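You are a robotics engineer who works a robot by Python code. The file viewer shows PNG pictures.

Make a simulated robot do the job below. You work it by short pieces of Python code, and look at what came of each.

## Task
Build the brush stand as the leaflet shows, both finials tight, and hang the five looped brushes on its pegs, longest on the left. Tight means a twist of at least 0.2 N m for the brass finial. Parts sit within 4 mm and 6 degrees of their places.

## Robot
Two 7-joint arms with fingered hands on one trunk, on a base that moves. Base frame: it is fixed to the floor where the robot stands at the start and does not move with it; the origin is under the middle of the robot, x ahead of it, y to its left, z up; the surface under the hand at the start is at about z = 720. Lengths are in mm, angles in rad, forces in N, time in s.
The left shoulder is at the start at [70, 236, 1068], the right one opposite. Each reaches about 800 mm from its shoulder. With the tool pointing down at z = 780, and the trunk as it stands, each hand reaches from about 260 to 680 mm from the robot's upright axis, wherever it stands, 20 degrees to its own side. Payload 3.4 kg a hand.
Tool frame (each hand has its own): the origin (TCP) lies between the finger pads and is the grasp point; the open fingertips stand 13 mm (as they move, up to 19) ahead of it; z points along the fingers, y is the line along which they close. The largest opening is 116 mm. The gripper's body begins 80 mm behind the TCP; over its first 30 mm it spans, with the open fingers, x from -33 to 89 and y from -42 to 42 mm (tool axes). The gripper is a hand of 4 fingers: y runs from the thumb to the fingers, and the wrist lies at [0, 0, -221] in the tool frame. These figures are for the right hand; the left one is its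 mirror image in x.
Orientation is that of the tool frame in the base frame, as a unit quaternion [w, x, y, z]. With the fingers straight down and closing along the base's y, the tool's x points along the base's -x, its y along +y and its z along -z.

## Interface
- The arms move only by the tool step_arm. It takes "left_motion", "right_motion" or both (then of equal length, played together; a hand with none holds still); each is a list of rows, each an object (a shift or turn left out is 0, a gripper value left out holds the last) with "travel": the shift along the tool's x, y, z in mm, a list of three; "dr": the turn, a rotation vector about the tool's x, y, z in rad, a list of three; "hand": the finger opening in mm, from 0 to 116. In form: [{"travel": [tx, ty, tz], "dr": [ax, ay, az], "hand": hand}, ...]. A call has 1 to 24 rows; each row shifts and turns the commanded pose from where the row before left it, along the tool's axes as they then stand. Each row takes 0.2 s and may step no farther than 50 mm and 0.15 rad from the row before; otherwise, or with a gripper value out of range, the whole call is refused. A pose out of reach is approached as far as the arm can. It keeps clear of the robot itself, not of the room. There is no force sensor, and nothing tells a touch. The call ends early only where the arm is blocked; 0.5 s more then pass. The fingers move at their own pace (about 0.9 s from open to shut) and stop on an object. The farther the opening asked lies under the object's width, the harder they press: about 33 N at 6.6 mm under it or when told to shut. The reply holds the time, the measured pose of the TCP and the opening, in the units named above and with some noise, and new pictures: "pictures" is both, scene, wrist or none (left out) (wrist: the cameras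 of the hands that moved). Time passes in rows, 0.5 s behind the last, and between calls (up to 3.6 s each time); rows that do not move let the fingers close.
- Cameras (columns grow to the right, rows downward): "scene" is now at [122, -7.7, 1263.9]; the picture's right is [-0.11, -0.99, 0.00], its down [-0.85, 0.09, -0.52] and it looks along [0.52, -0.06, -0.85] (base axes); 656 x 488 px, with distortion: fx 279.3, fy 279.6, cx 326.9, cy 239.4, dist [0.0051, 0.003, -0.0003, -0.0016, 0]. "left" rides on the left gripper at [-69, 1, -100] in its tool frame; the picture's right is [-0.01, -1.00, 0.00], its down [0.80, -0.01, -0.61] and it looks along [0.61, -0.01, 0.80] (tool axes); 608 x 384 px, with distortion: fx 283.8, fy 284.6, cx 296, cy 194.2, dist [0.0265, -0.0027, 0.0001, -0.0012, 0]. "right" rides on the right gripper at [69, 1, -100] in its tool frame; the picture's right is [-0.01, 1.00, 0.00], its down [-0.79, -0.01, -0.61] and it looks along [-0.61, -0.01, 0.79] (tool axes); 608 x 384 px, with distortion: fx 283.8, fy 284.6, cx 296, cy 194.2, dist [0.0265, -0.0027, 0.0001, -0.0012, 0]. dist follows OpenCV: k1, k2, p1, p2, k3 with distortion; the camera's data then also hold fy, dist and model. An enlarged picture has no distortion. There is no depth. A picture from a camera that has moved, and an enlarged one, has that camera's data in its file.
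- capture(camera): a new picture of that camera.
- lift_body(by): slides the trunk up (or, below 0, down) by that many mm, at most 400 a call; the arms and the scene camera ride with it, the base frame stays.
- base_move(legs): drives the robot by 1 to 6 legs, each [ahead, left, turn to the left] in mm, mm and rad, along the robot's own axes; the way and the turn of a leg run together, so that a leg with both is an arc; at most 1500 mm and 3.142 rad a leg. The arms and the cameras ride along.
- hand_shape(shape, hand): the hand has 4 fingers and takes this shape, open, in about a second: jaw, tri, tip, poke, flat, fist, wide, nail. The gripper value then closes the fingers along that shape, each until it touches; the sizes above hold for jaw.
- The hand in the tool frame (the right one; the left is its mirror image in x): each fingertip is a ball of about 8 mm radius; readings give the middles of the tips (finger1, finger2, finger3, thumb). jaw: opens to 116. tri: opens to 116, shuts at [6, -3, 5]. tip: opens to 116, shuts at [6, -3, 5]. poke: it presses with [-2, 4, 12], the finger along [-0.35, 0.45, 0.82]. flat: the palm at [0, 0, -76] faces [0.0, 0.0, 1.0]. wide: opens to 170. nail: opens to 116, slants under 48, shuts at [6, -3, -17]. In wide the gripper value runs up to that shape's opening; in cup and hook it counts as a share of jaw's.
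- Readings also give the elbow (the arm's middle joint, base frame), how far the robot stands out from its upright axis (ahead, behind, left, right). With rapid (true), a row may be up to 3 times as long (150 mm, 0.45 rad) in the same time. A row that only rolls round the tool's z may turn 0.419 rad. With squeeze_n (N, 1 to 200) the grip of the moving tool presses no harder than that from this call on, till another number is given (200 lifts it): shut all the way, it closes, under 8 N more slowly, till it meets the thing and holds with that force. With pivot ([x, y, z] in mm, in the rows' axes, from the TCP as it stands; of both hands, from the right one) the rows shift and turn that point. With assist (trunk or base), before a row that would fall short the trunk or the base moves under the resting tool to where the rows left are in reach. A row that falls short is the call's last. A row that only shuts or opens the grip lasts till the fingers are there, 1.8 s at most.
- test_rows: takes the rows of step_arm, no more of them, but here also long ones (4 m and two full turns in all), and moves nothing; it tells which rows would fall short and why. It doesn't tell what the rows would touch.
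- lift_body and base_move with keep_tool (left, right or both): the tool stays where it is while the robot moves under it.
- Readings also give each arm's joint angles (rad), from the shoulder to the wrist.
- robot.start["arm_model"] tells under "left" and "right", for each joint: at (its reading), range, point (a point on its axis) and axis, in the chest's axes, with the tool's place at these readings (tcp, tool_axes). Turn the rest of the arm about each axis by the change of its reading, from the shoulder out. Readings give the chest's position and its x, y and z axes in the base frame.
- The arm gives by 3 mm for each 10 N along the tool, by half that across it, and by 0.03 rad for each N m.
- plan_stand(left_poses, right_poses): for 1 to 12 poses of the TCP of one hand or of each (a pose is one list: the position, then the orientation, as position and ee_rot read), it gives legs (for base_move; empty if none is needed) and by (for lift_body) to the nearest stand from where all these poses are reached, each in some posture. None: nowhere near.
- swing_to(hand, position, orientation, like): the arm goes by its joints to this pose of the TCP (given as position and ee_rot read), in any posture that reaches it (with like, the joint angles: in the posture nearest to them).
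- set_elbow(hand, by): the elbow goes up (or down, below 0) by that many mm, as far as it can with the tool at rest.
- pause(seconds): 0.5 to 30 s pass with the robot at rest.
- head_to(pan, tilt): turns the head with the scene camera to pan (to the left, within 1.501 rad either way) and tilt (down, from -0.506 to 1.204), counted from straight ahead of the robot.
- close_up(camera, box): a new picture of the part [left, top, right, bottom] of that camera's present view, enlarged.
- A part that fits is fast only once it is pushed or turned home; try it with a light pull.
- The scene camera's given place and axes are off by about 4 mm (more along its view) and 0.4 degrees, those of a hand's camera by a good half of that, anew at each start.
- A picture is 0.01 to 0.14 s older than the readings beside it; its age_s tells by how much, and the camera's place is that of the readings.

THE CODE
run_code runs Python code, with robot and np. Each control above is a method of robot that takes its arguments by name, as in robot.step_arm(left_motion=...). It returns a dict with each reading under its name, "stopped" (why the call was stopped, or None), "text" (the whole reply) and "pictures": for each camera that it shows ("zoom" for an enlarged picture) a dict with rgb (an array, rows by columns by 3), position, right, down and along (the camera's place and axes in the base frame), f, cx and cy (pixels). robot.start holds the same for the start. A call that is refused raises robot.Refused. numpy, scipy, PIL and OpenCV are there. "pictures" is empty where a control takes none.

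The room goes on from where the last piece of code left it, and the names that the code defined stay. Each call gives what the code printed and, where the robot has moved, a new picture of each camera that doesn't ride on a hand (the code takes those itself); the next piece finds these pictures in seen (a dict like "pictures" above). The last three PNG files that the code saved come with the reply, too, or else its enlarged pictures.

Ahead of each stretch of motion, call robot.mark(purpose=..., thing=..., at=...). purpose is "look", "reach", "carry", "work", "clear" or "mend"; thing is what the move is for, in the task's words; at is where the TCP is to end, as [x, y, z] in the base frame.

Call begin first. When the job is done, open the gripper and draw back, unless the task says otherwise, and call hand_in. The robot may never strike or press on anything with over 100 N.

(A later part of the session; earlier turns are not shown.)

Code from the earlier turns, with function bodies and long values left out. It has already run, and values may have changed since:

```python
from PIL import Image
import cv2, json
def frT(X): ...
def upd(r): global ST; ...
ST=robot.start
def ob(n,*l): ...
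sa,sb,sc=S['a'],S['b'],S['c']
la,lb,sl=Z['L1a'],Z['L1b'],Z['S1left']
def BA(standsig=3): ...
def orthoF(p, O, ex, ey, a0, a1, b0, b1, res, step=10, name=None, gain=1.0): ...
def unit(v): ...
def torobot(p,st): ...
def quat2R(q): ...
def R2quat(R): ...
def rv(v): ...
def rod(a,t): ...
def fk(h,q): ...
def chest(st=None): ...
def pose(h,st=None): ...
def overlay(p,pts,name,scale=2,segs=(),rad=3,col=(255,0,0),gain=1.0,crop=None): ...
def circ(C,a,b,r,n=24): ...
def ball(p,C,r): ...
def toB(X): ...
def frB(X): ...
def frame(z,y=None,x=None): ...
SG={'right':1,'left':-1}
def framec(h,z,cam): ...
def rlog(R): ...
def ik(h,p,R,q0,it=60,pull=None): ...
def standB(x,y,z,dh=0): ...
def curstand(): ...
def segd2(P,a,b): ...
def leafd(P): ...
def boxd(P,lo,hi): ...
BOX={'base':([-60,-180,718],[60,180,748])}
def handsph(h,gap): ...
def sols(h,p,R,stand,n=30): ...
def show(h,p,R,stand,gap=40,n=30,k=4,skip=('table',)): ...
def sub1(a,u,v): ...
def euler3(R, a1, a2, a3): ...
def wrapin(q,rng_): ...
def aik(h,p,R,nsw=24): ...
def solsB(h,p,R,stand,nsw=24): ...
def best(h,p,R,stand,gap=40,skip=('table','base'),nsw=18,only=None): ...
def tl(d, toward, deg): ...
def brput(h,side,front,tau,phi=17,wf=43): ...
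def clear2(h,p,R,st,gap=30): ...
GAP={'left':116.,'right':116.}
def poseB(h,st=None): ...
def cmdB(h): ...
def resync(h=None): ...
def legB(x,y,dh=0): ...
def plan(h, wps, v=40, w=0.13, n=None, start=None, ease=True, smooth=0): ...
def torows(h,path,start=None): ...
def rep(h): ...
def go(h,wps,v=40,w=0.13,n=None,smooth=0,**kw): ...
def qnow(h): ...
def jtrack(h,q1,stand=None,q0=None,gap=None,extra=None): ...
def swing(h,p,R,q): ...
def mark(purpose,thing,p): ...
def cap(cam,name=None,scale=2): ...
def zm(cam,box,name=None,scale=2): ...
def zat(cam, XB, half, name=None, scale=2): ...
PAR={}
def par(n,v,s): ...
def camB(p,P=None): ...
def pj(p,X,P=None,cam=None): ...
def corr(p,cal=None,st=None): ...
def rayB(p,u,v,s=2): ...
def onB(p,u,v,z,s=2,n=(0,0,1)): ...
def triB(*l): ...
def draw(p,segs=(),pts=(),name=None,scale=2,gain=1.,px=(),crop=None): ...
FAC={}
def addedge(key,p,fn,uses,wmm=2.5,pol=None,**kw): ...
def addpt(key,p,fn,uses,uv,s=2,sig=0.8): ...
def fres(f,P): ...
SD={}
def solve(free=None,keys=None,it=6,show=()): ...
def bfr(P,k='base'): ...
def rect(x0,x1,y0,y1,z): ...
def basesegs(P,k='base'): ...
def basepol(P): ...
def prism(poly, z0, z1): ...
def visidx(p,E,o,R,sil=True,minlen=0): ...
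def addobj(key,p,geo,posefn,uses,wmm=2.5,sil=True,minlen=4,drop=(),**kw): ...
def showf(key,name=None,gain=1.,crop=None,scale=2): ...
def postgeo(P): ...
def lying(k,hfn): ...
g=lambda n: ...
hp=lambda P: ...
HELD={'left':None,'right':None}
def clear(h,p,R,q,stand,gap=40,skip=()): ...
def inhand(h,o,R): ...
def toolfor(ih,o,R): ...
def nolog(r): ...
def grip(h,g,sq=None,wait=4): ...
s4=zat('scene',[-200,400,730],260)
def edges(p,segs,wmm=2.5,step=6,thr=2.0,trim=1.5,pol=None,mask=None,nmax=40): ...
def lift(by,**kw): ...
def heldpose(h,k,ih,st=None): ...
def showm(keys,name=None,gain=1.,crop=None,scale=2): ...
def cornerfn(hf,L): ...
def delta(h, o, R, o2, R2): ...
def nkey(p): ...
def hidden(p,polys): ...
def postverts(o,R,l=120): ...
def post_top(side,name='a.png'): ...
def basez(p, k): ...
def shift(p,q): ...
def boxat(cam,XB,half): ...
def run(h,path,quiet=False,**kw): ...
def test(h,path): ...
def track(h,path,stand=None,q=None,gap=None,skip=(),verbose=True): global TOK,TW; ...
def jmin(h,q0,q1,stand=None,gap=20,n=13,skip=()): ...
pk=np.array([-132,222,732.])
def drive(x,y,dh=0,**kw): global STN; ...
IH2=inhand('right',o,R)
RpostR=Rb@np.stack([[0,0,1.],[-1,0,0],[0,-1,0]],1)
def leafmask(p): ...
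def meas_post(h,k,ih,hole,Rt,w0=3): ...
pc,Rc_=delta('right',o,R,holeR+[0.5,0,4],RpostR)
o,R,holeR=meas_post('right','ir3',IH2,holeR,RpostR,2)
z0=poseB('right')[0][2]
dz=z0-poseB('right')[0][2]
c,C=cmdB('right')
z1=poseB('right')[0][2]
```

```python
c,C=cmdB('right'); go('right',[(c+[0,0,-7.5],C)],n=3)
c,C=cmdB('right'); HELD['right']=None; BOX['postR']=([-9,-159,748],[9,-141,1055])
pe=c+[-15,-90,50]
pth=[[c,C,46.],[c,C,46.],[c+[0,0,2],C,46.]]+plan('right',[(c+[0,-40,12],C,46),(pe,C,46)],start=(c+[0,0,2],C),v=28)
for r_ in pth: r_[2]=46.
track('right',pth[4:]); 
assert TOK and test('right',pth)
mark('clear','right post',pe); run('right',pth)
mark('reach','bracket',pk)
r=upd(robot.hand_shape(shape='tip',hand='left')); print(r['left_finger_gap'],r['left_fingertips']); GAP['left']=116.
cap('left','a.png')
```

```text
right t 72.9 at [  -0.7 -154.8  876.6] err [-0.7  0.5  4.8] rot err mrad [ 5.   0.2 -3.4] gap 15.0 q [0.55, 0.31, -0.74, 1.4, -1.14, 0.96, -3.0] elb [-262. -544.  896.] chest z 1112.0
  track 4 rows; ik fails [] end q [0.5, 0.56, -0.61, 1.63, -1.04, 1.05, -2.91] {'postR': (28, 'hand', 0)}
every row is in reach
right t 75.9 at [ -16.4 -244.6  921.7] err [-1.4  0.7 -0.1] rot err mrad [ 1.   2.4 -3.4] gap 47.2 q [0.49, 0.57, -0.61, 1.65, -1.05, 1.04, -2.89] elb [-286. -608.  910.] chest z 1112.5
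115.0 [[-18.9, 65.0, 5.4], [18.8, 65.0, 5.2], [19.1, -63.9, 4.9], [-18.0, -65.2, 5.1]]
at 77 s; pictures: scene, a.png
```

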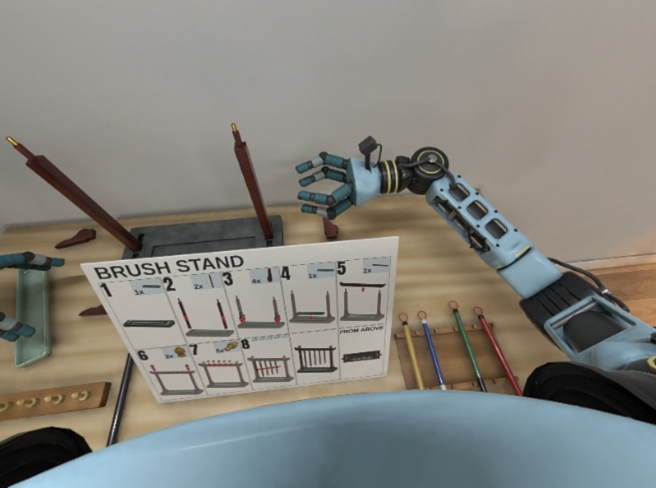

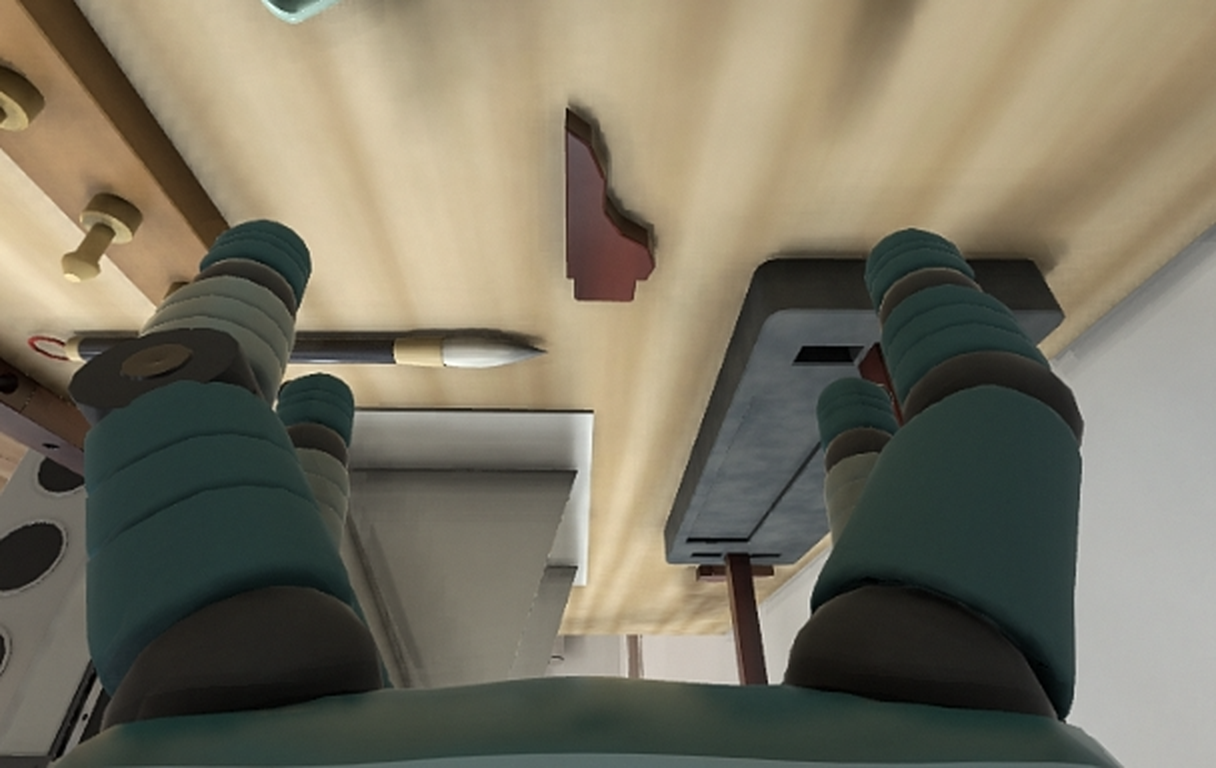

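```python
prof=[(0,0),(3.5,0),(4.1,-14),(28.6,-14),(29.3,0),(33,0),(36,7),(31.5,16),(20.5,23),(14.5,34),(14,48),(8.5,61),(0,67)]
sg=np.full((13,2),.7); sg[0]=.01; sg[12,0]=.01; sg[[1,4,5],1]=.01
par('brp',np.ravel(prof),sg.ravel()); par('brt',[12],[1])
def brgeo(P): t=P['brt'][0]/2; return prism(P['brp'].reshape(-1,2),-t,t)    # x=u outward, y=w up, z=n
hb=lambda P:P['brt'][0]/2
def lyinit(k,tip,wdir):
    wdir=unit(wdir); o=np.asarray(tip)[:2]-67*wdir[:2]; par(k,[o[0],o[1],1000*(np.arctan2(wdir[1],wdir[0])-np.pi/2)],[20,20,200])
zt=PAR['tab'][0]+12
k1=cap('left'); k1z=zat('left',[-125,205,730],55)
tip=onB(k1,567,108,zt); sh=onB(k1,567,278,zt); lyinit('br2',tip,(tip-sh)*[1,1,0])
for w in (2.5,1.2,.8):
    for k,p in [('k1z',k1z),('la',la),('sa',sa),('s4',s4)]: addobj('br2_'+k,p,brgeo,lying('br2',hb),['br2','brp','brt','tab'],w,thr=3,minlen=3,trim=.8,step=4)
    solve(show=['br2','brp','brt','tab'] if w<1 else ())
showf('br2_k1z','b.png',1.2,scale=1.5)
o,Rq=lying('br2',hb)(PAR); Rk=framec('left',tl([0,0,-1],-Rq[:,1],20),Rq[:,1]); pk=o+Rq@[7,43,0]
go('left',[(pk-Rk[:,2]*55,Rk,34)],n=6); print(ST['left_fingertips']); cap('left','a.png',1.5)
```

```text
br2 [-140.15, 184.94, -25.05] sd [0.4, 0.4, 4.6]
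  brp [-0.0, 0.0, 3.75, -0.0, 3.35, -14.2, 29.3, -14.26, 29.46, -0.0, 33.3, 0.0, 35.59, 6.7, 31.61, 16.08, 20.47, 22.65, 14.5, 34.58, 14.86, 47.84, 8.25, 60.88, -0.0, 67.0] sd [0.0, 0.0, 0.6, 0.0, 0.2, 0.6, 0.3, 0.6, 0.4, 0.0, 0.7, 0.0, 0.2, 0.6, 0.3, 0.4, 0.4, 0.4, 0.2, 0.5, 0.2, 0.5, 0.7, 0.7, 0.0, 0.7]
  brt [11.06] sd [0.4]
  tab [718.87] sd [0.4]
left t 79.1 at [-131.8  246.9  773.3] err [-0.2  0.4 -2.8] rot err mrad [-2.3  4.4 -2.8] gap 32.6 q [0.56, 1.64, -1.02, 1.55, -1.12, 1.18, -0.26] elb [-399.  271. 1116.] chest z 1112.5
[[-19.0, 24.7, 5.0], [18.9, 24.9, 4.9], [19.9, -25.5, 5.2], [-18.4, -24.7, 5.1]]
at 79 s; pictures: scene, b.png, a.png
```

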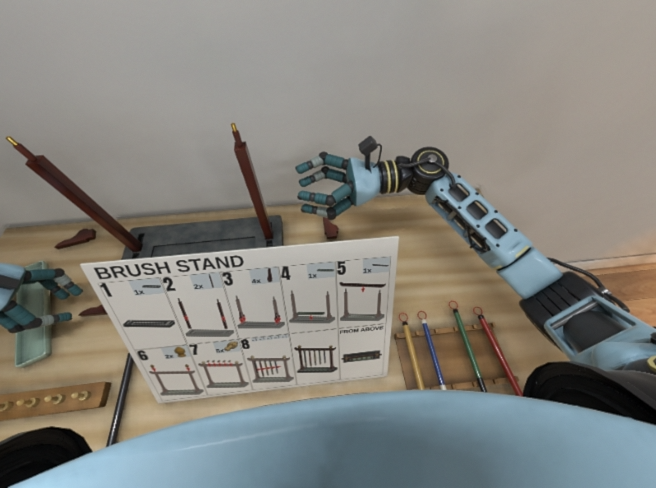

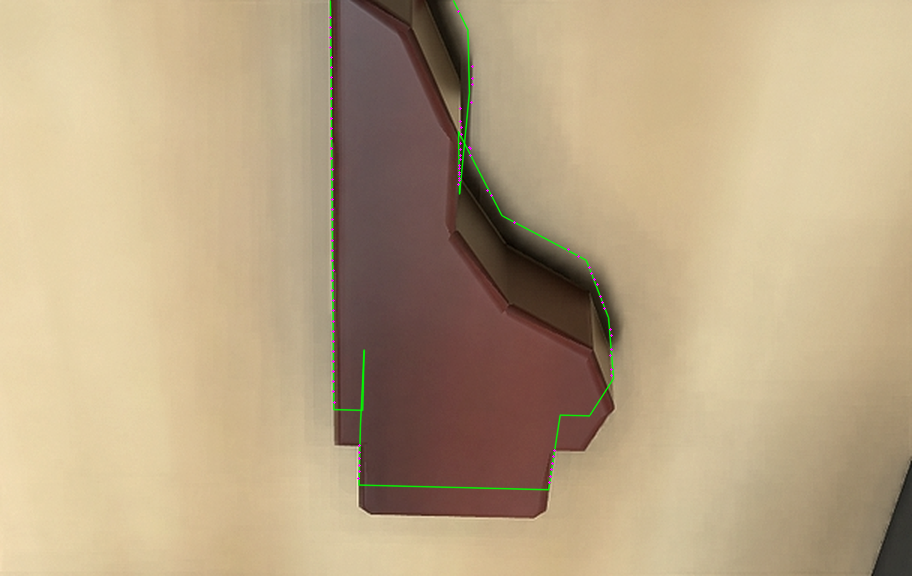

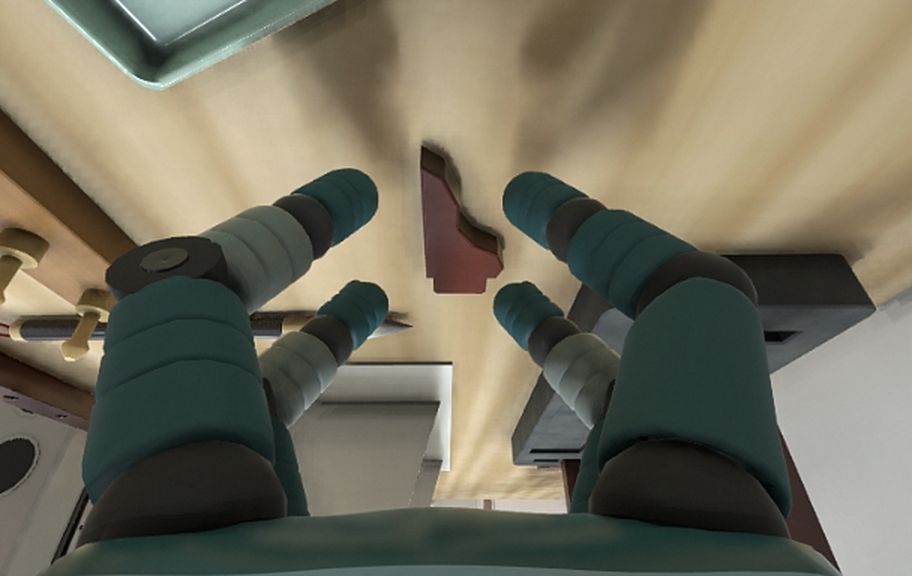

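```python
for k in list(FAC):
    if k.startswith('br2_'): del FAC[k]
par('brp',np.ravel(prof),(sg*2).ravel()); par('brt',[12],[.6]); PAR['br2'][1]-=6
def brv(posefn,idx,side=1):
    def f(P): o,R=posefn(P); V=P['brp'].reshape(-1,2)[idx]; return o+np.c_[V,np.full(len(V),side*(P['brt'][0]/2-.4))]@R.T
    return f
uses=['br2','brp','brt','tab']
addpt('br2_pts',k1z,brv(lying('br2',hb),list(range(11))),uses,[(334,445),(359,445),(359,514),(547,518),(555,451),(585,451),(615,408),(594,348),(510,304),(456,230),(455,137)],1.5,1.2)
addpt('br2_pts2',la,brv(lying('br2',hb),[0,12]),uses,[(727,196),(540,193)],2,1)
solve()
k2=cap('left'); k2z=zat('left',[-125,205,730],55)
for w in (1,.6):
    for k,p in [('k1z',k1z),('la',la),('sa',sa),('s4',s4),('k2z',k2z)]: addobj('br2_'+k,p,brgeo,lying('br2',hb),uses,w,thr=3,minlen=3,trim=.8,step=4)
    solve(show=['br2','brp','brt','tab'] if w<1 else ())
o,Rq=lying('br2',hb)(PAR)
draw(k2z,[(o+Rq@e[0],o+Rq@e[1]) for e in brgeo(PAR)],name='a.png',gain=1.2,scale=1.5)
```

```text
br2 [-140.48, 178.71, -23.22] sd [0.3, 0.3, 2.6]
  brp [0.0, 0.0, 3.23, 0.0, 3.32, -13.44, 29.16, -13.35, 29.24, -0.0, 33.16, -0.0, 36.18, 7.9, 32.31, 17.91, 21.37, 24.61, 14.58, 35.41, 14.17, 48.27, 8.3, 61.41, -0.0, 67.79] sd [0.0, 0.0, 0.2, 0.0, 0.2, 0.2, 0.2, 0.2, 0.2, 0.0, 0.2, 0.0, 0.2, 0.3, 0.2, 0.3, 0.2, 0.3, 0.1, 0.3, 0.1, 0.3, 0.4, 0.8, 0.0, 0.2]
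  brt [11.27] sd [0.2]
  tab [719.09] sd [0.4]
at 79 s; pictures: a.png
```

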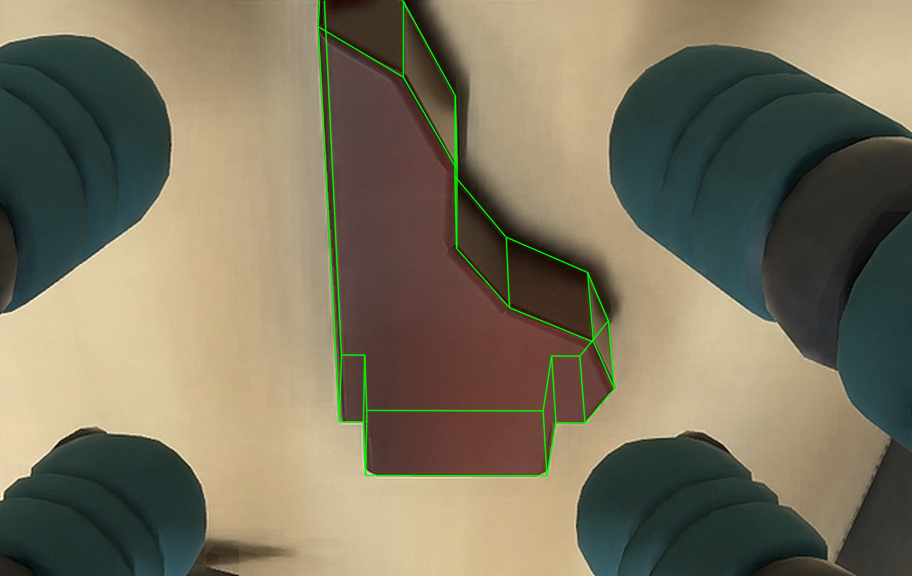

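```python
def pinchpose(h,P,z,cam):
    R=framec(h,z,cam); return np.asarray(P,float)-R@[19*SG[h],0,5],R
def brpinch(h,o,Rq,tau=28,w=44):
    P=o+Rq@[7.1,w,0]; P[2]=PAR['tab'][0]+8.8; return pinchpose(h,P,tl([0,0,-1],-Rq[:,1],tau),Rq[:,1])
def goto(h,p,R,g=None,**kw):
    # aim so that the measured pose, not the commanded one, ends at p
    m,M=poseB(h); c,C=cmdB(h); return go(h,[(p+(c-m),R@M.T@C,GAP[h] if g is None else g)],**kw)
pg,Rg=brpinch('left',o,Rq); mark('reach','bracket',pg)
m,M=poseB('left'); c,C=cmdB('left')
pth=plan('left',[(pg+[0,0,14],Rg,29),(pg+[0,0,1.5],Rg,29)],v=14); track('left',pth); run('left',pth); print(poseB('left')[0]-pg)
def tipsegs(h,p):
    t,T=poseB(h); return [(toB(a),toB(b)) for x in ST[h+'_fingertips'] for a,b in ball(p,frB(t+T@x),8)]
k3=zat('left',o+Rq@[12,25,0],60); draw(k3,[(o+Rq@e[0],o+Rq@e[1]) for e in brgeo(PAR)]+tipsegs('left',k3),name='a.png',gain=1.2,scale=1.5)
t,T=poseB('left'); print([(Rq.T@(t+T@x-o)).round(1).tolist() for x in ST['left_fingertips']])
```

```text
track 6 rows; ik fails [] end q [0.53, 1.55, -1.06, 1.51, -1.01, 1.14, -0.33] {'table': (3, 'hand', 5), 'base': (43, 'hand', 5)}
left t 80.6 at [-132.6  206.6  744. ] err [ 0.1 -1.5  1.3] rot err mrad [-0.4  2.  -0.1] gap 29.2 q [0.52, 1.56, -1.06, 1.52, -1.01, 1.14, -0.33] elb [-389.  270. 1095.] chest z 1112.6
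[ 0.1 -1.5  2.8]
[[-15.6, 42.0, 5.5], [-14.3, 8.5, 24.2], [29.7, 9.3, 23.5], [30.2, 42.5, 6.8]]
at 81 s; pictures: scene, a.png
```

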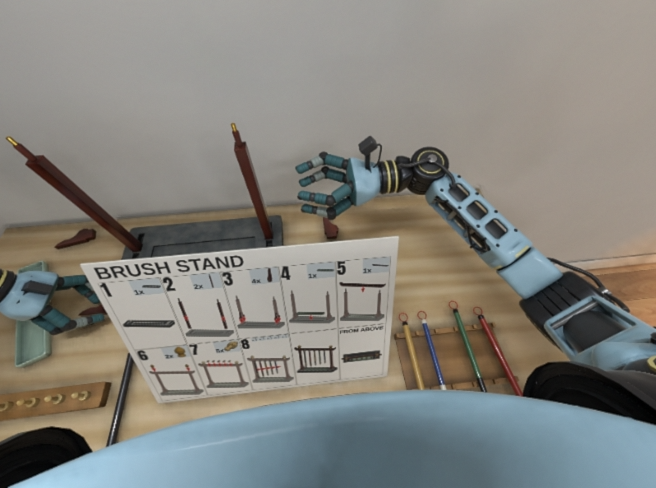

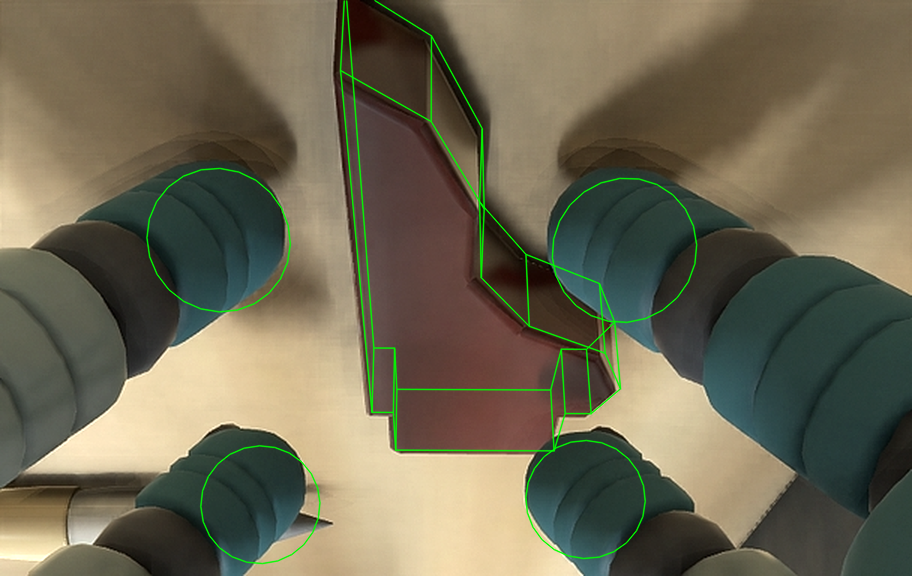

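```python
c,C=cmdB('left'); go('left',[(c+[0,1.3,-3.2],C)],n=2)
grip('left',0,sq=18,wait=5)
t,T=poseB('left'); print([(Rq.T@(t+T@x-o)).round(1).tolist() for x in ST['left_fingertips']])
k3=zat('left',o+Rq@[12,25,0],60); draw(k3,[(o+Rq@e[0],o+Rq@e[1]) for e in brgeo(PAR)],name='a.png',gain=1.2,scale=1.5)
```

```text
left t 81.3 at [-132.2  206.6  743.8] err [ 0.5 -2.8  4.3] rot err mrad [ 1.4  2.9 -1.9] gap 29.7 q [0.52, 1.55, -1.06, 1.51, -1.02, 1.14, -0.33] elb [-390.  270. 1093.] chest z 1112.0
left t 83.1 at [-132.9  209.2  742.6] err [-0.2 -0.2  3.1] rot err mrad [ 1.8  9.1 -0.5] gap 4.6 q [0.52, 1.55, -1.05, 1.5, -1.01, 1.14, -0.33] elb [-389.  272. 1090.] chest z 1111.5
  tips [[-18.7, 19.2, 3.7], [19.1, 5.2, 4.5], [18.7, -4.0, 4.1], [-19.1, -5.1, 3.3]]
[[-12.4, 45.4, 6.0], [1.7, 11.7, 22.9], [10.9, 12.2, 23.0], [11.9, 46.0, 6.0]]
at 83 s; pictures: scene, a.png
```

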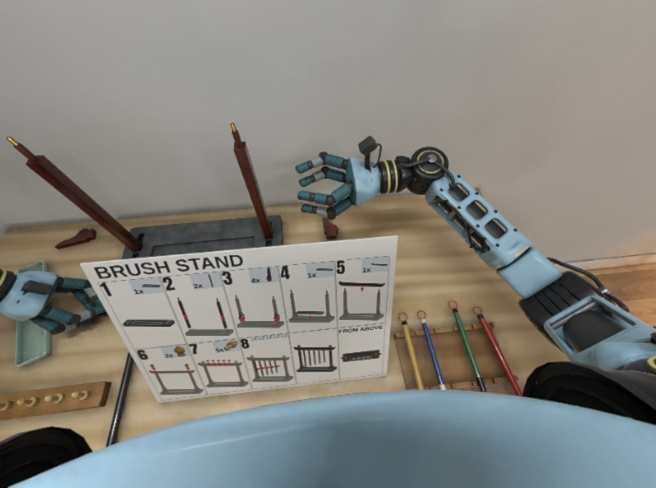

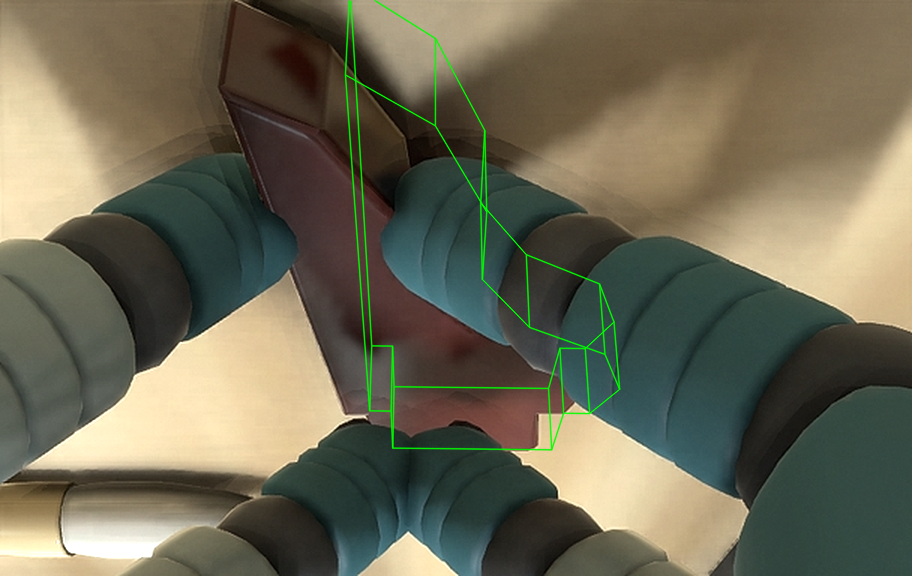

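```python
mark('carry','bracket',[-34,150,800])
c,C=cmdB('left'); go('left',[(c+[0,0,13],C)],n=3); print(ST['left_fingertips'])
k3=zat('left',o+Rq@[12,25,10],60,'a.png',1.5); zat('scene',o+Rq@[12,35,15],70,'b.png',1.3)
```

```text
left t 84.3 at [-131.1  209.2  750.7] err [ 1.6 -0.2 -1.8] rot err mrad [-3.4 -0.5  0.6] gap 3.8 q [0.52, 1.57, -1.05, 1.53, -1.0, 1.14, -0.33] elb [-395.  272. 1102.] chest z 1112.2
[[-18.6, 18.9, 4.9], [19.1, 5.2, 4.5], [19.4, -6.5, 4.2], [-18.9, -7.0, 3.6]]
at 84 s; pictures: scene, a.png, b.png
```

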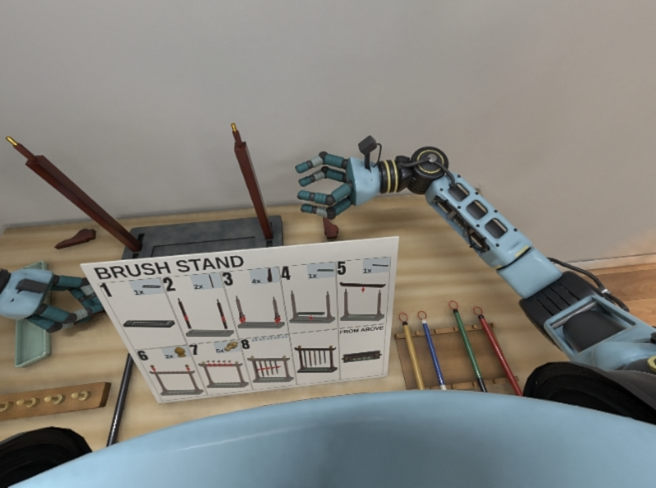

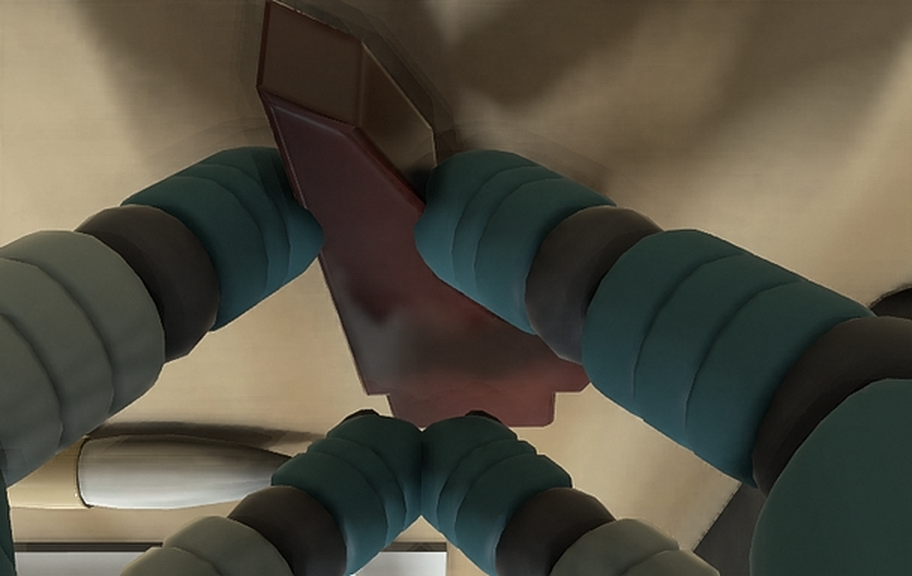

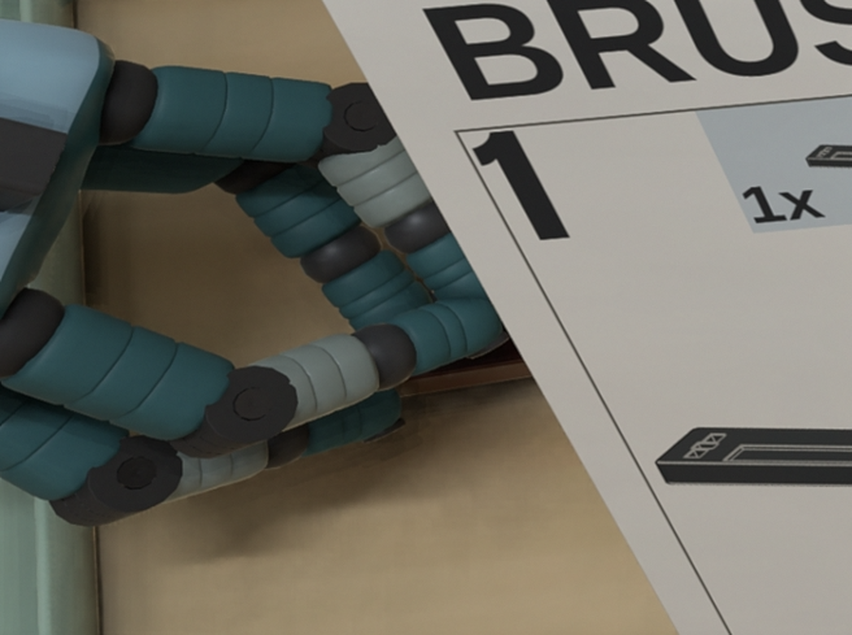

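```python
def freepose(k,o0,R0):
    def f(P):
        v=P[k]; w=v[3:]/1000; n=np.linalg.norm(w); return o0+v[:3],(rod(w/n,n) if n>1e-12 else np.eye(3))@R0
    return f
def loc(keys,free): return solve(free=free,keys=keys,it=10)
par('k',np.zeros(6),[15,15,15,300,300,300]); pf=freepose('k',o+[0,0,7],Rq)
addpt('k_a',k3,brv(pf,[12,11,0,1,3,4,5]),['k'],[(259,90),(358,123),(367,394),(388,394),(553,425),(554,393),(583,392)],1.5,3)
addpt('k_b',k3,brv(pf,[12,11],-1),['k'],[(268,-2),(363,40)],1.5,3)
loc(['k_a','k_b'],['k']); loc(['k_a','k_b'],['k']); print(PAR['k'],SD['k'])
def wire(geo,o,R): return [(o+R@e[0],o+R@e[1]) for e in geo]
ok_,Rk_=pf(PAR); draw(k3,wire(brgeo(PAR),ok_,Rk_),name='a.png',gain=1.4,scale=1.5)
t,T=poseB('left'); print([(Rk_.T@(t+T@x-ok_)).round(1).tolist() for x in ST['left_fingertips']]); print('lowest',min(min(a[2],b[2]) for a,b in wire(brgeo(PAR),ok_,Rk_)))
```

```text
[ -1.   -1.9  -0.1  29.7 -25.1  95.8] [ 0.3  1.9  1.1 16.5 21.8  8.8]
[[-4.6, 47.5, 4.7], [6.4, 13.8, 23.5], [18.0, 12.6, 23.7], [21.3, 45.9, 5.1]]
lowest 725.7223909849068
at 84 s; pictures: a.png
```

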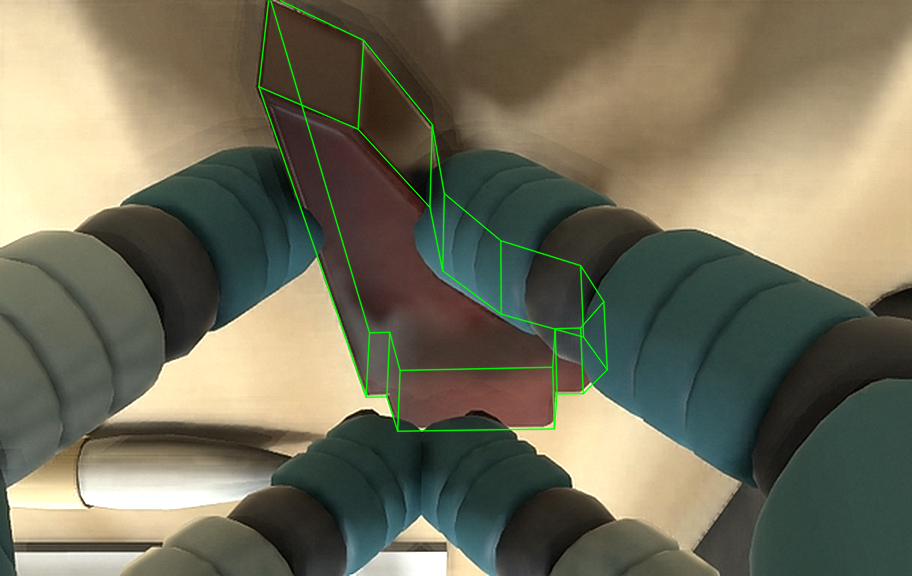

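```python
IB=inhand('left',ok_,Rk_)
def brtarget(side,front,phi,dz,shift=3.):
    ob_,Rb=bfr(PAR); s=-1 if front else 1; u0=Rb[:,0]*s; w0=np.array([0,0,1.]); ph=np.radians(phi)
    u=u0*np.cos(ph)-w0*np.sin(ph); w=w0*np.cos(ph)+u0*np.sin(ph); R=np.stack([u,w,np.cross(u,w)],1)
    corner=ob_+Rb@[s*(39.55-shift),150*side,dz]; return corner-R@[29.2,-13.5,0],R
def heldbr(h,ih): HELD[h]=np.array([np.r_[ih[0]+ih[1]@[u,w,0],r] for u,w,r in [(5,60,7),(8,40,8),(14,20,12),(26,7,10),(9,-7,8),(23,-7,8)]])
heldbr('left',IB)
oT,RT_=brtarget(1,True,20,16); pH,RH=toolfor(IB,oT,RT_); print(pH,RH[:,2])
c,C=cmdB('left'); D=rlog(C.T@RH); print(D,np.linalg.norm(D))
for sgn in (1,-1):
    Dv=D if sgn==1 else -unit(D)*(2*np.pi-np.linalg.norm(D))
    pth=plan('left',[(c+[0,5,40],C@rv(.04*Dv)),([-115,235,835],C@rv(.4*Dv)),([-70,215,840],C@rv(.8*Dv)),(pH+[-4,14,14],RH),(pH,RH)],v=25,w=.145,smooth=2)
    track('left',pth,gap=14); 
    if TOK: break
test('left',pth+plan('left',[(pH-[0,0,26],RH)],start=(pH,RH)))
```

```text
[-36.2 167.1 814.1] [ 0.2 -0.9 -0.4]
[-0.8  0.5 -2.7] 2.8640466081765794
  track 23 rows; ik fails [] end q [0.6, 1.26, -0.95, 1.04, -0.5, 1.43, 2.26] {'table': (20, 'held', 0), 'base': (18, 'held', 22), 'postL': (2, 'held', 22)}
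every row is in reach
at 84 s; pictures: scene
```

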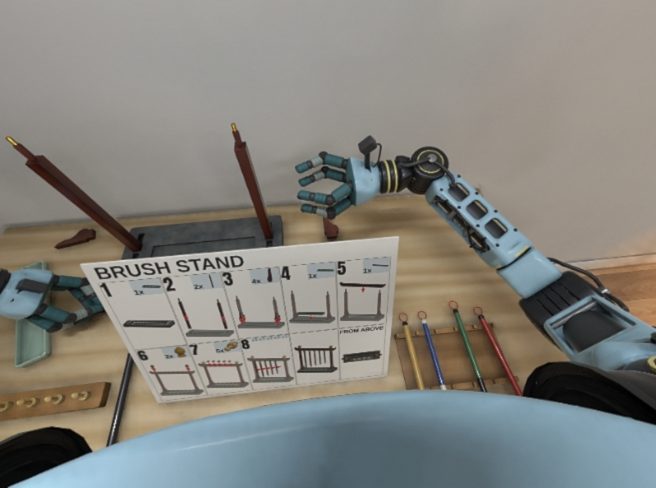

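```python
pH2=pH+[-6,0,0]
pth=plan('left',[(c+[0,5,40],C@rv(.04*Dv)),([-115,235,835],C@rv(.4*Dv)),([-75,215,840],C@rv(.8*Dv)),(pH2+[-4,14,14],RH),(pH2,RH)],v=25,w=.145,smooth=2)
run('left',pth); print(ST['left_fingertips'])
par('k',np.zeros(6),[3,3,3,60,200,60]); hf=heldpose('left','k',IB); o,R=hf(PAR)
ob_,Rb=bfr(PAR)
k4=zat('left',o+R@[12,15,0],62); draw(k4,wire(brgeo(PAR),o,R)+list(basesegs(PAR)),name='a.png',gain=1.4,scale=2)
k5=zat('right',o+R@[12,20,0],70); draw(k5,wire(brgeo(PAR),o,R)+list(basesegs(PAR)),name='b.png',gain=1.8,scale=1.5)
k6=zat('scene',o+R@[12,20,0],70); draw(k6,wire(brgeo(PAR),o,R)+list(basesegs(PAR)),name='c.png',gain=1.6,scale=1.3)
```

```text
left t 89.5 at [-41.4 166.6 812.1] err [ 0.8 -0.6 -2. ] rot err mrad [-0.7  1.   0.5] gap 3.0 q [0.57, 1.3, -0.95, 1.09, -0.48, 1.4, 2.24] elb [-351.  256. 1038.] chest z 1112.2
[[-19.1, 17.9, 4.2], [19.1, 5.2, 4.5], [19.4, -6.5, 4.2], [-18.4, -7.6, 3.5]]
at 89 s; pictures: scene, a.png, b.png, c.png
```

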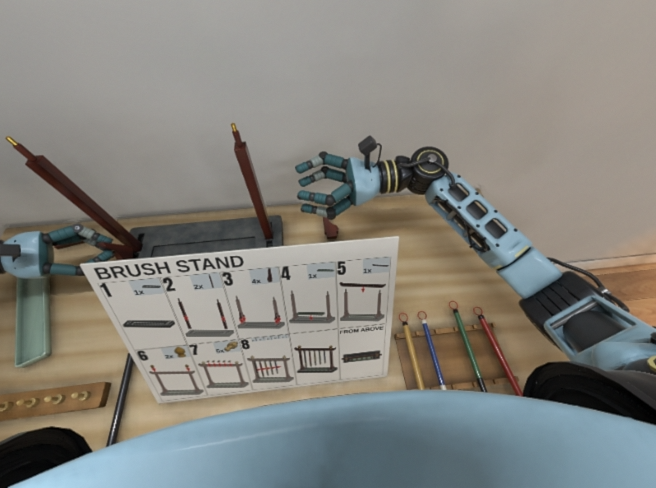

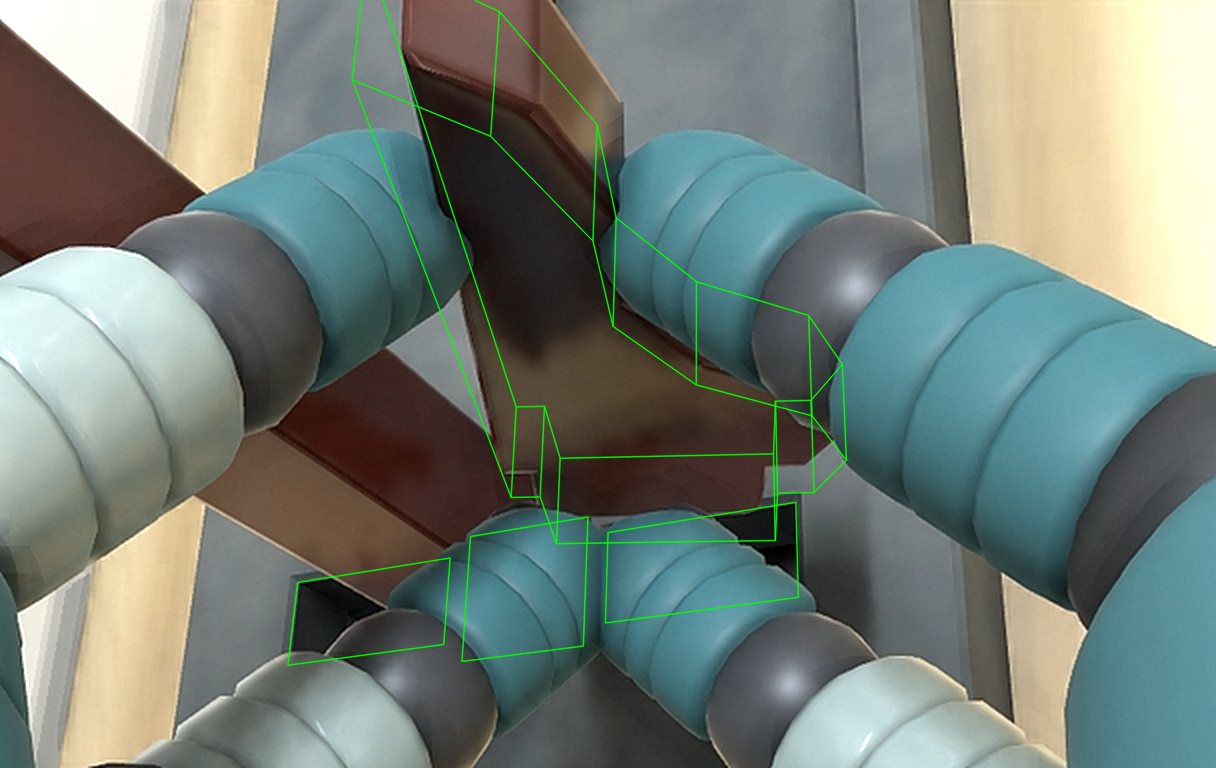

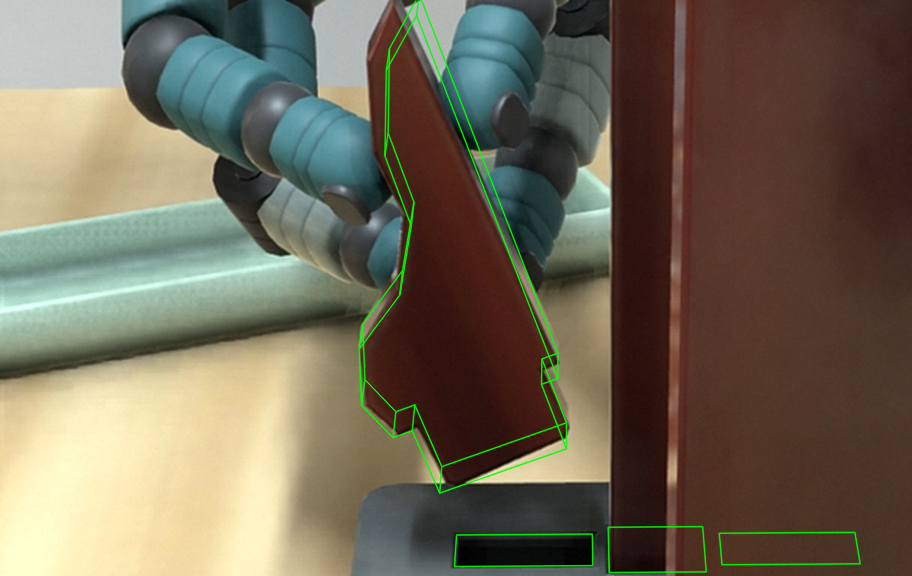

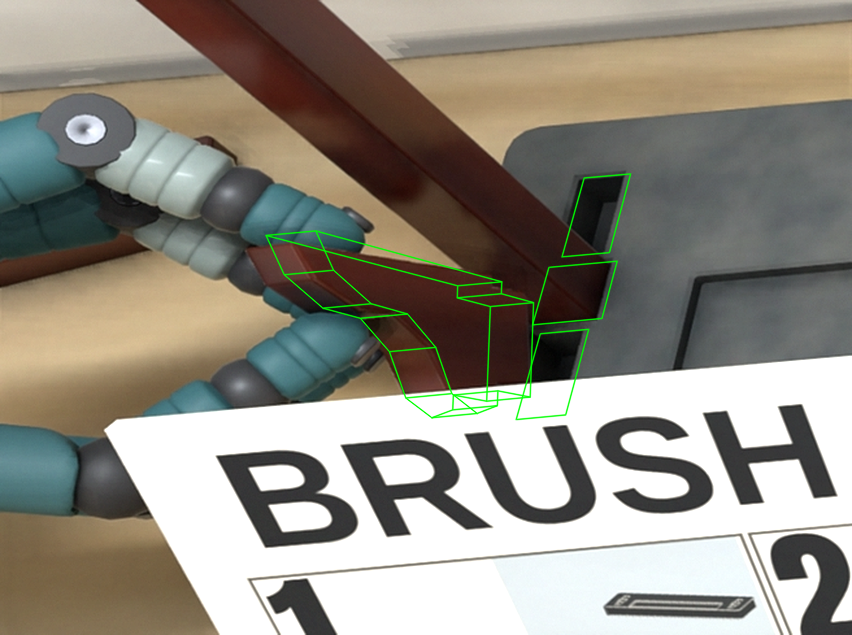

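```python
def tealmask(p):
    im=p['rgb'].astype(int); m=((im[...,2]>im[...,0]+18)&(im[...,1]>im[...,0]+18)).astype(np.uint8); m=cv2.dilate(m,np.ones((7,7),np.uint8))
    return lambda c,X:m[int(c[1]),int(c[0])]>0
addpt('k_a',k4,brv(hf,[12,11,0,1,4]),['k'],[(404,57),(541,106),(506,473),(536,473),(765,466)],2,2.5)
addpt('k_b',k5,brv(hf,[0,3,5,6,7,10,11],-1),['k'],[(553,357),(452,487),(398,430),(362,397),(362,343),(373,150),(369,62)],1.5,2.5)
def relfit(k,hf,geo,pics,extra=(),ws=(1.5,.8),basek=None,thr=3):
    keys=list(extra); fr=[k]+[nkey(p) for p in pics]
    for w in ws:
        o,R=hf(PAR); V=np.array([x for s in wire(geo(PAR),o,R) for x in s]); keys=list(extra)
        for i,p in enumerate(pics):
            lm=leafmask(p) if p['cam']=='scene' else (lambda c,X:False); tm=tealmask(p)
            hm=hidden(p,[V]+[np.array([[a,b+y,z] for a in (-9,9) for b in (-9,9) for z in (750,min(1010,camB(p)[0][2]))]) for y in (150,-150)])
            addobj('r_o%d'%i,p,geo,hf,[k],w,thr=thr,minlen=3,trim=.8,step=5,mask=lambda c,X:lm(c,X) or tm(c,X) or X[2]<750)
            addedge('r_b%d'%i,p,basesegs,['base'],max(w,1.2),pol=basepol,thr=1.5,mask=lambda c,X:hm(c,X) or lm(c,X) or tm(c,X)); keys+=['r_o%d'%i,'r_b%d'%i]
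        loc(keys,fr)
    return keys
def drop(keys):
    for k in keys: FAC.pop(k,None)
loc(['k_a','k_b'],['k'])
keys=relfit('k',hf,brgeo,[k4,k5,k6],['k_a','k_b']); print(PAR['k'],SD['k'])
def brstate(o,R,side,front):
    ob_,Rb=bfr(PAR); s=-1 if front else 1; L=lambda X:(Rb.T@(X-ob_)-[0,150*side,0])*[s,1,1]
    w=Rb.T@R[:,1]; u=Rb.T@R[:,0]
    print(' outer corner',L(o+R@[29.2,-13.5,0]),'inner corner',L(o+R@[3.3,-13.5,0]),'tip',L(o+R@[0,68,0]),'lean %.1f sideways %.1f yaw %.1f'%(np.degrees(np.arctan2(s*w[0],w[2])),np.degrees(np.arcsin(w[1])),np.degrees(np.arcsin(u[1]))))
o,R=hf(PAR); brstate(o,R,1,True)
Image.fromarray(np.hstack([showm(['r_o0','r_b0'],gain=1.4,crop=[280,0,900,700]),showm(['r_o1','r_b1'],gain=1.8,crop=[400,0,950,700])])).save('a.png'); showm(['r_o2','r_b2'],'b.png',1.6,crop=[300,200,1050,700]); drop(keys)
```

```text
[ -3.7   1.5  -0.8 -79.3 -28.3  31.4] [0.2 0.1 0.1 4.3 2.8 2.8]
 outer corner [40.3 -3.7 16.4] inner corner [16.7 -2.4 26.9] tip [ 46.6   0.3 102.7] lean 23.9 sideways 1.7 yaw -3.0
at 89 s; pictures: a.png, b.png
```

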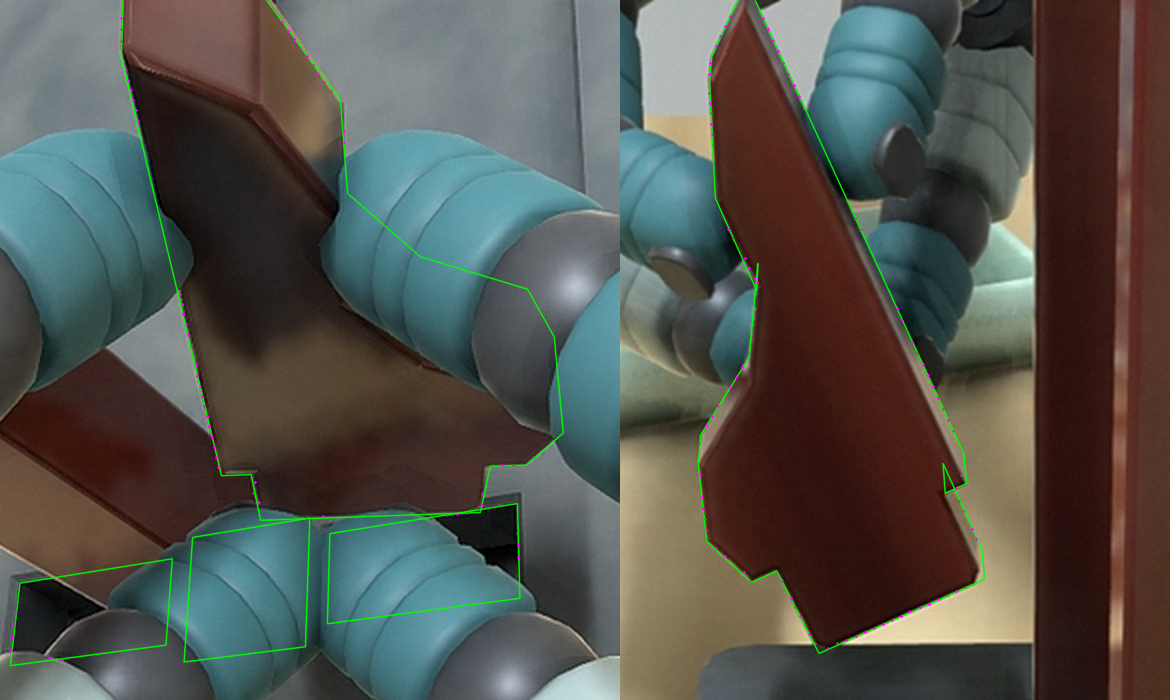

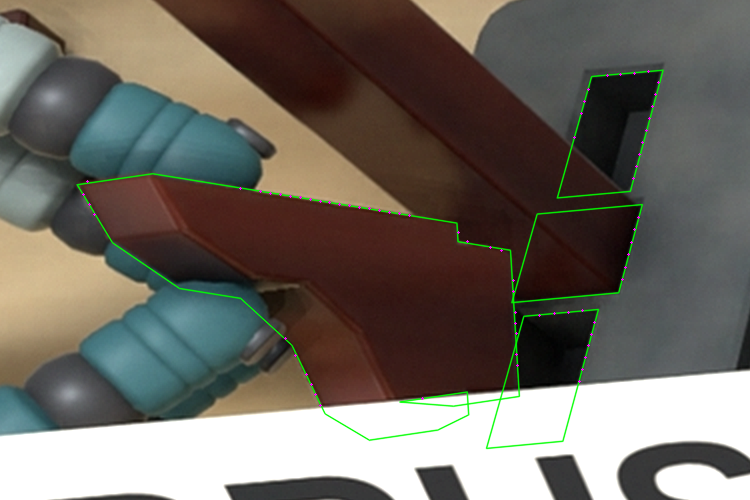

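```python
IB=inhand('left',o,R); oT,RT_=brtarget(1,True,19,2.5,shift=2.6)
pc,Rc_=delta('left',o,R,oT,RT_); go('left',[(pc,Rc_)],n=5)
def measbr(h,ih,side,front,cams,ws=(2.5,1.5,.8),gains={'left':1.4,'right':1.8,'scene':1.6}):
    par('k',np.zeros(6),[2,2,2,50,60,50]); hf=heldpose(h,'k',ih); o,R=hf(PAR)
    pics=[zat(c_,o+R@[12,15,0],62) for c_ in cams]
    keys=relfit('k',hf,brgeo,pics,ws=ws); o,R=hf(PAR); print('k',PAR['k'],SD['k']); brstate(o,R,side,front)
    Image.fromarray(np.hstack([showm(['r_o%d'%i,'r_b%d'%i],gain=gains[c_],scale=1.5,crop=[210,0,700,576] if c_!='scene' else [240,80,730,656]) for i,c_ in enumerate(cams)])).save('a.png'); drop(keys)
    return o,R
o,R=measbr('left',IB,1,True,['left','right','scene'])
```

```text
left t 91.1 at [-32.9 169.4 801.3] err [1.3 0.8 0.2] rot err mrad [ 0.5 -3.6  0.4] gap 2.9 q [0.68, 1.2, -0.98, 0.96, -0.62, 1.49, 2.33] elb [-326.  240. 1029.] chest z 1112.2
k [ 0.8  0.2  2.1  1.3 -0.5  8. ] [0.1 0.1 0.1 4.  2.7 2.8]
 outer corner [35.3  0.3  3. ] inner corner [10.9  0.1 11.7] tip [35.1  0.1 89.5] lean 19.6 sideways -0.0 yaw 0.3
at 91 s; pictures: scene, a.png
```

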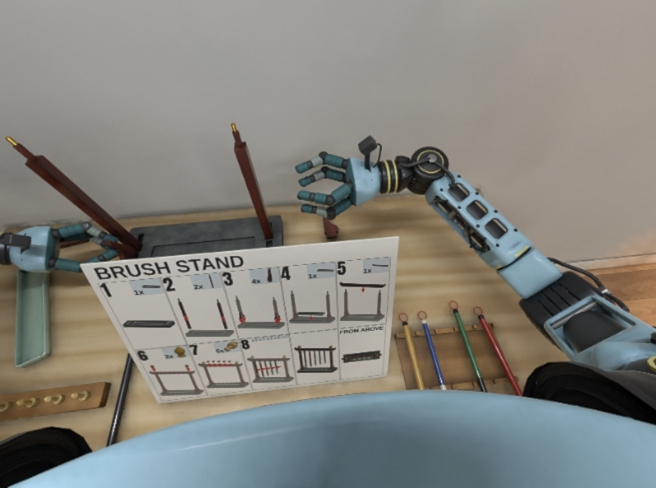

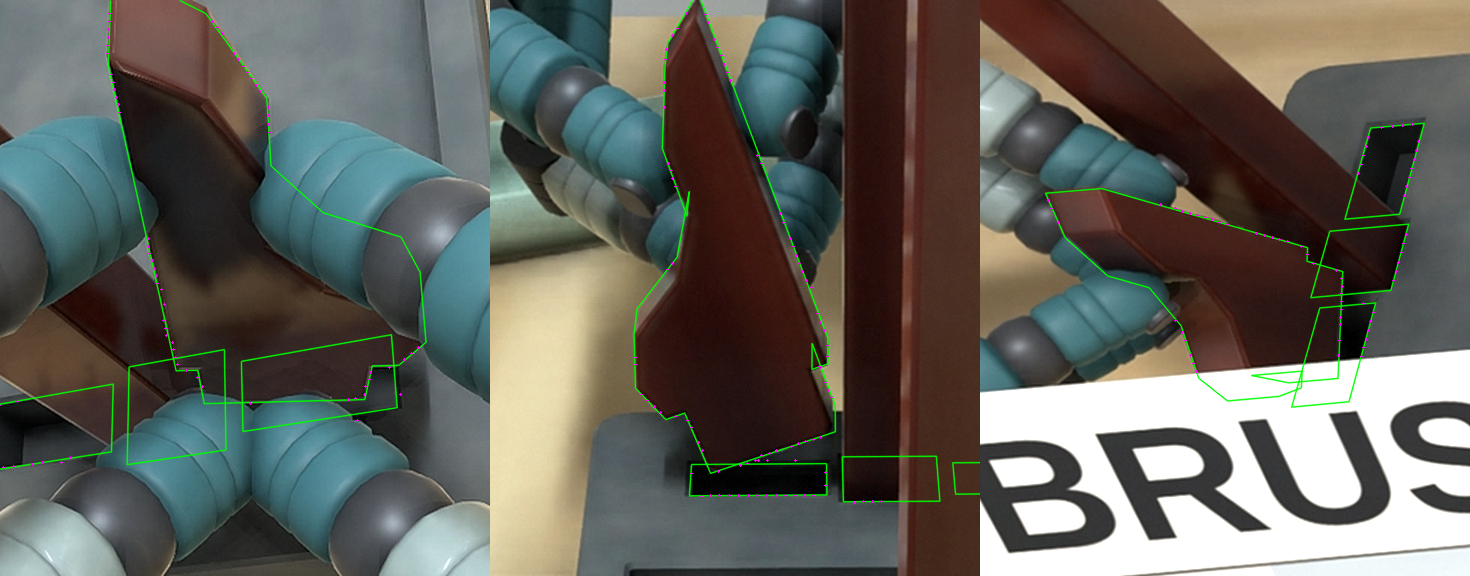

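```python
IB=inhand('left',o,R); c,C=cmdB('left'); mark('work','bracket',c-[0,0,11])
go('left',[(c+[-1.6,-.2,-3],C),(c+[-1.6,-.2,-11],C)],v=3)
o,R=measbr('left',IB,1,True,['left','right','scene'])
```

```text
left t 92.7 at [-34.  168.1 789.6] err [ 1.7 -0.3 -0.5] rot err mrad [ 0.5 -3.6  0.4] gap 2.9 q [0.67, 1.18, -0.98, 0.93, -0.62, 1.48, 2.3] elb [-327.  239. 1023.] chest z 1112.2
k [ 0.2  0.1 -0.7 -2.4  4.3  8.6] [0.2 0.1 0.1 4.6 3.3 3. ]
 outer corner [36.2 -0.1 -8.7] inner corner [11.9 -0.4  0.2] tip [36.8 -0.8 77.8] lean 20.1 sideways -0.3 yaw 0.5
at 93 s; pictures: scene, a.png
```

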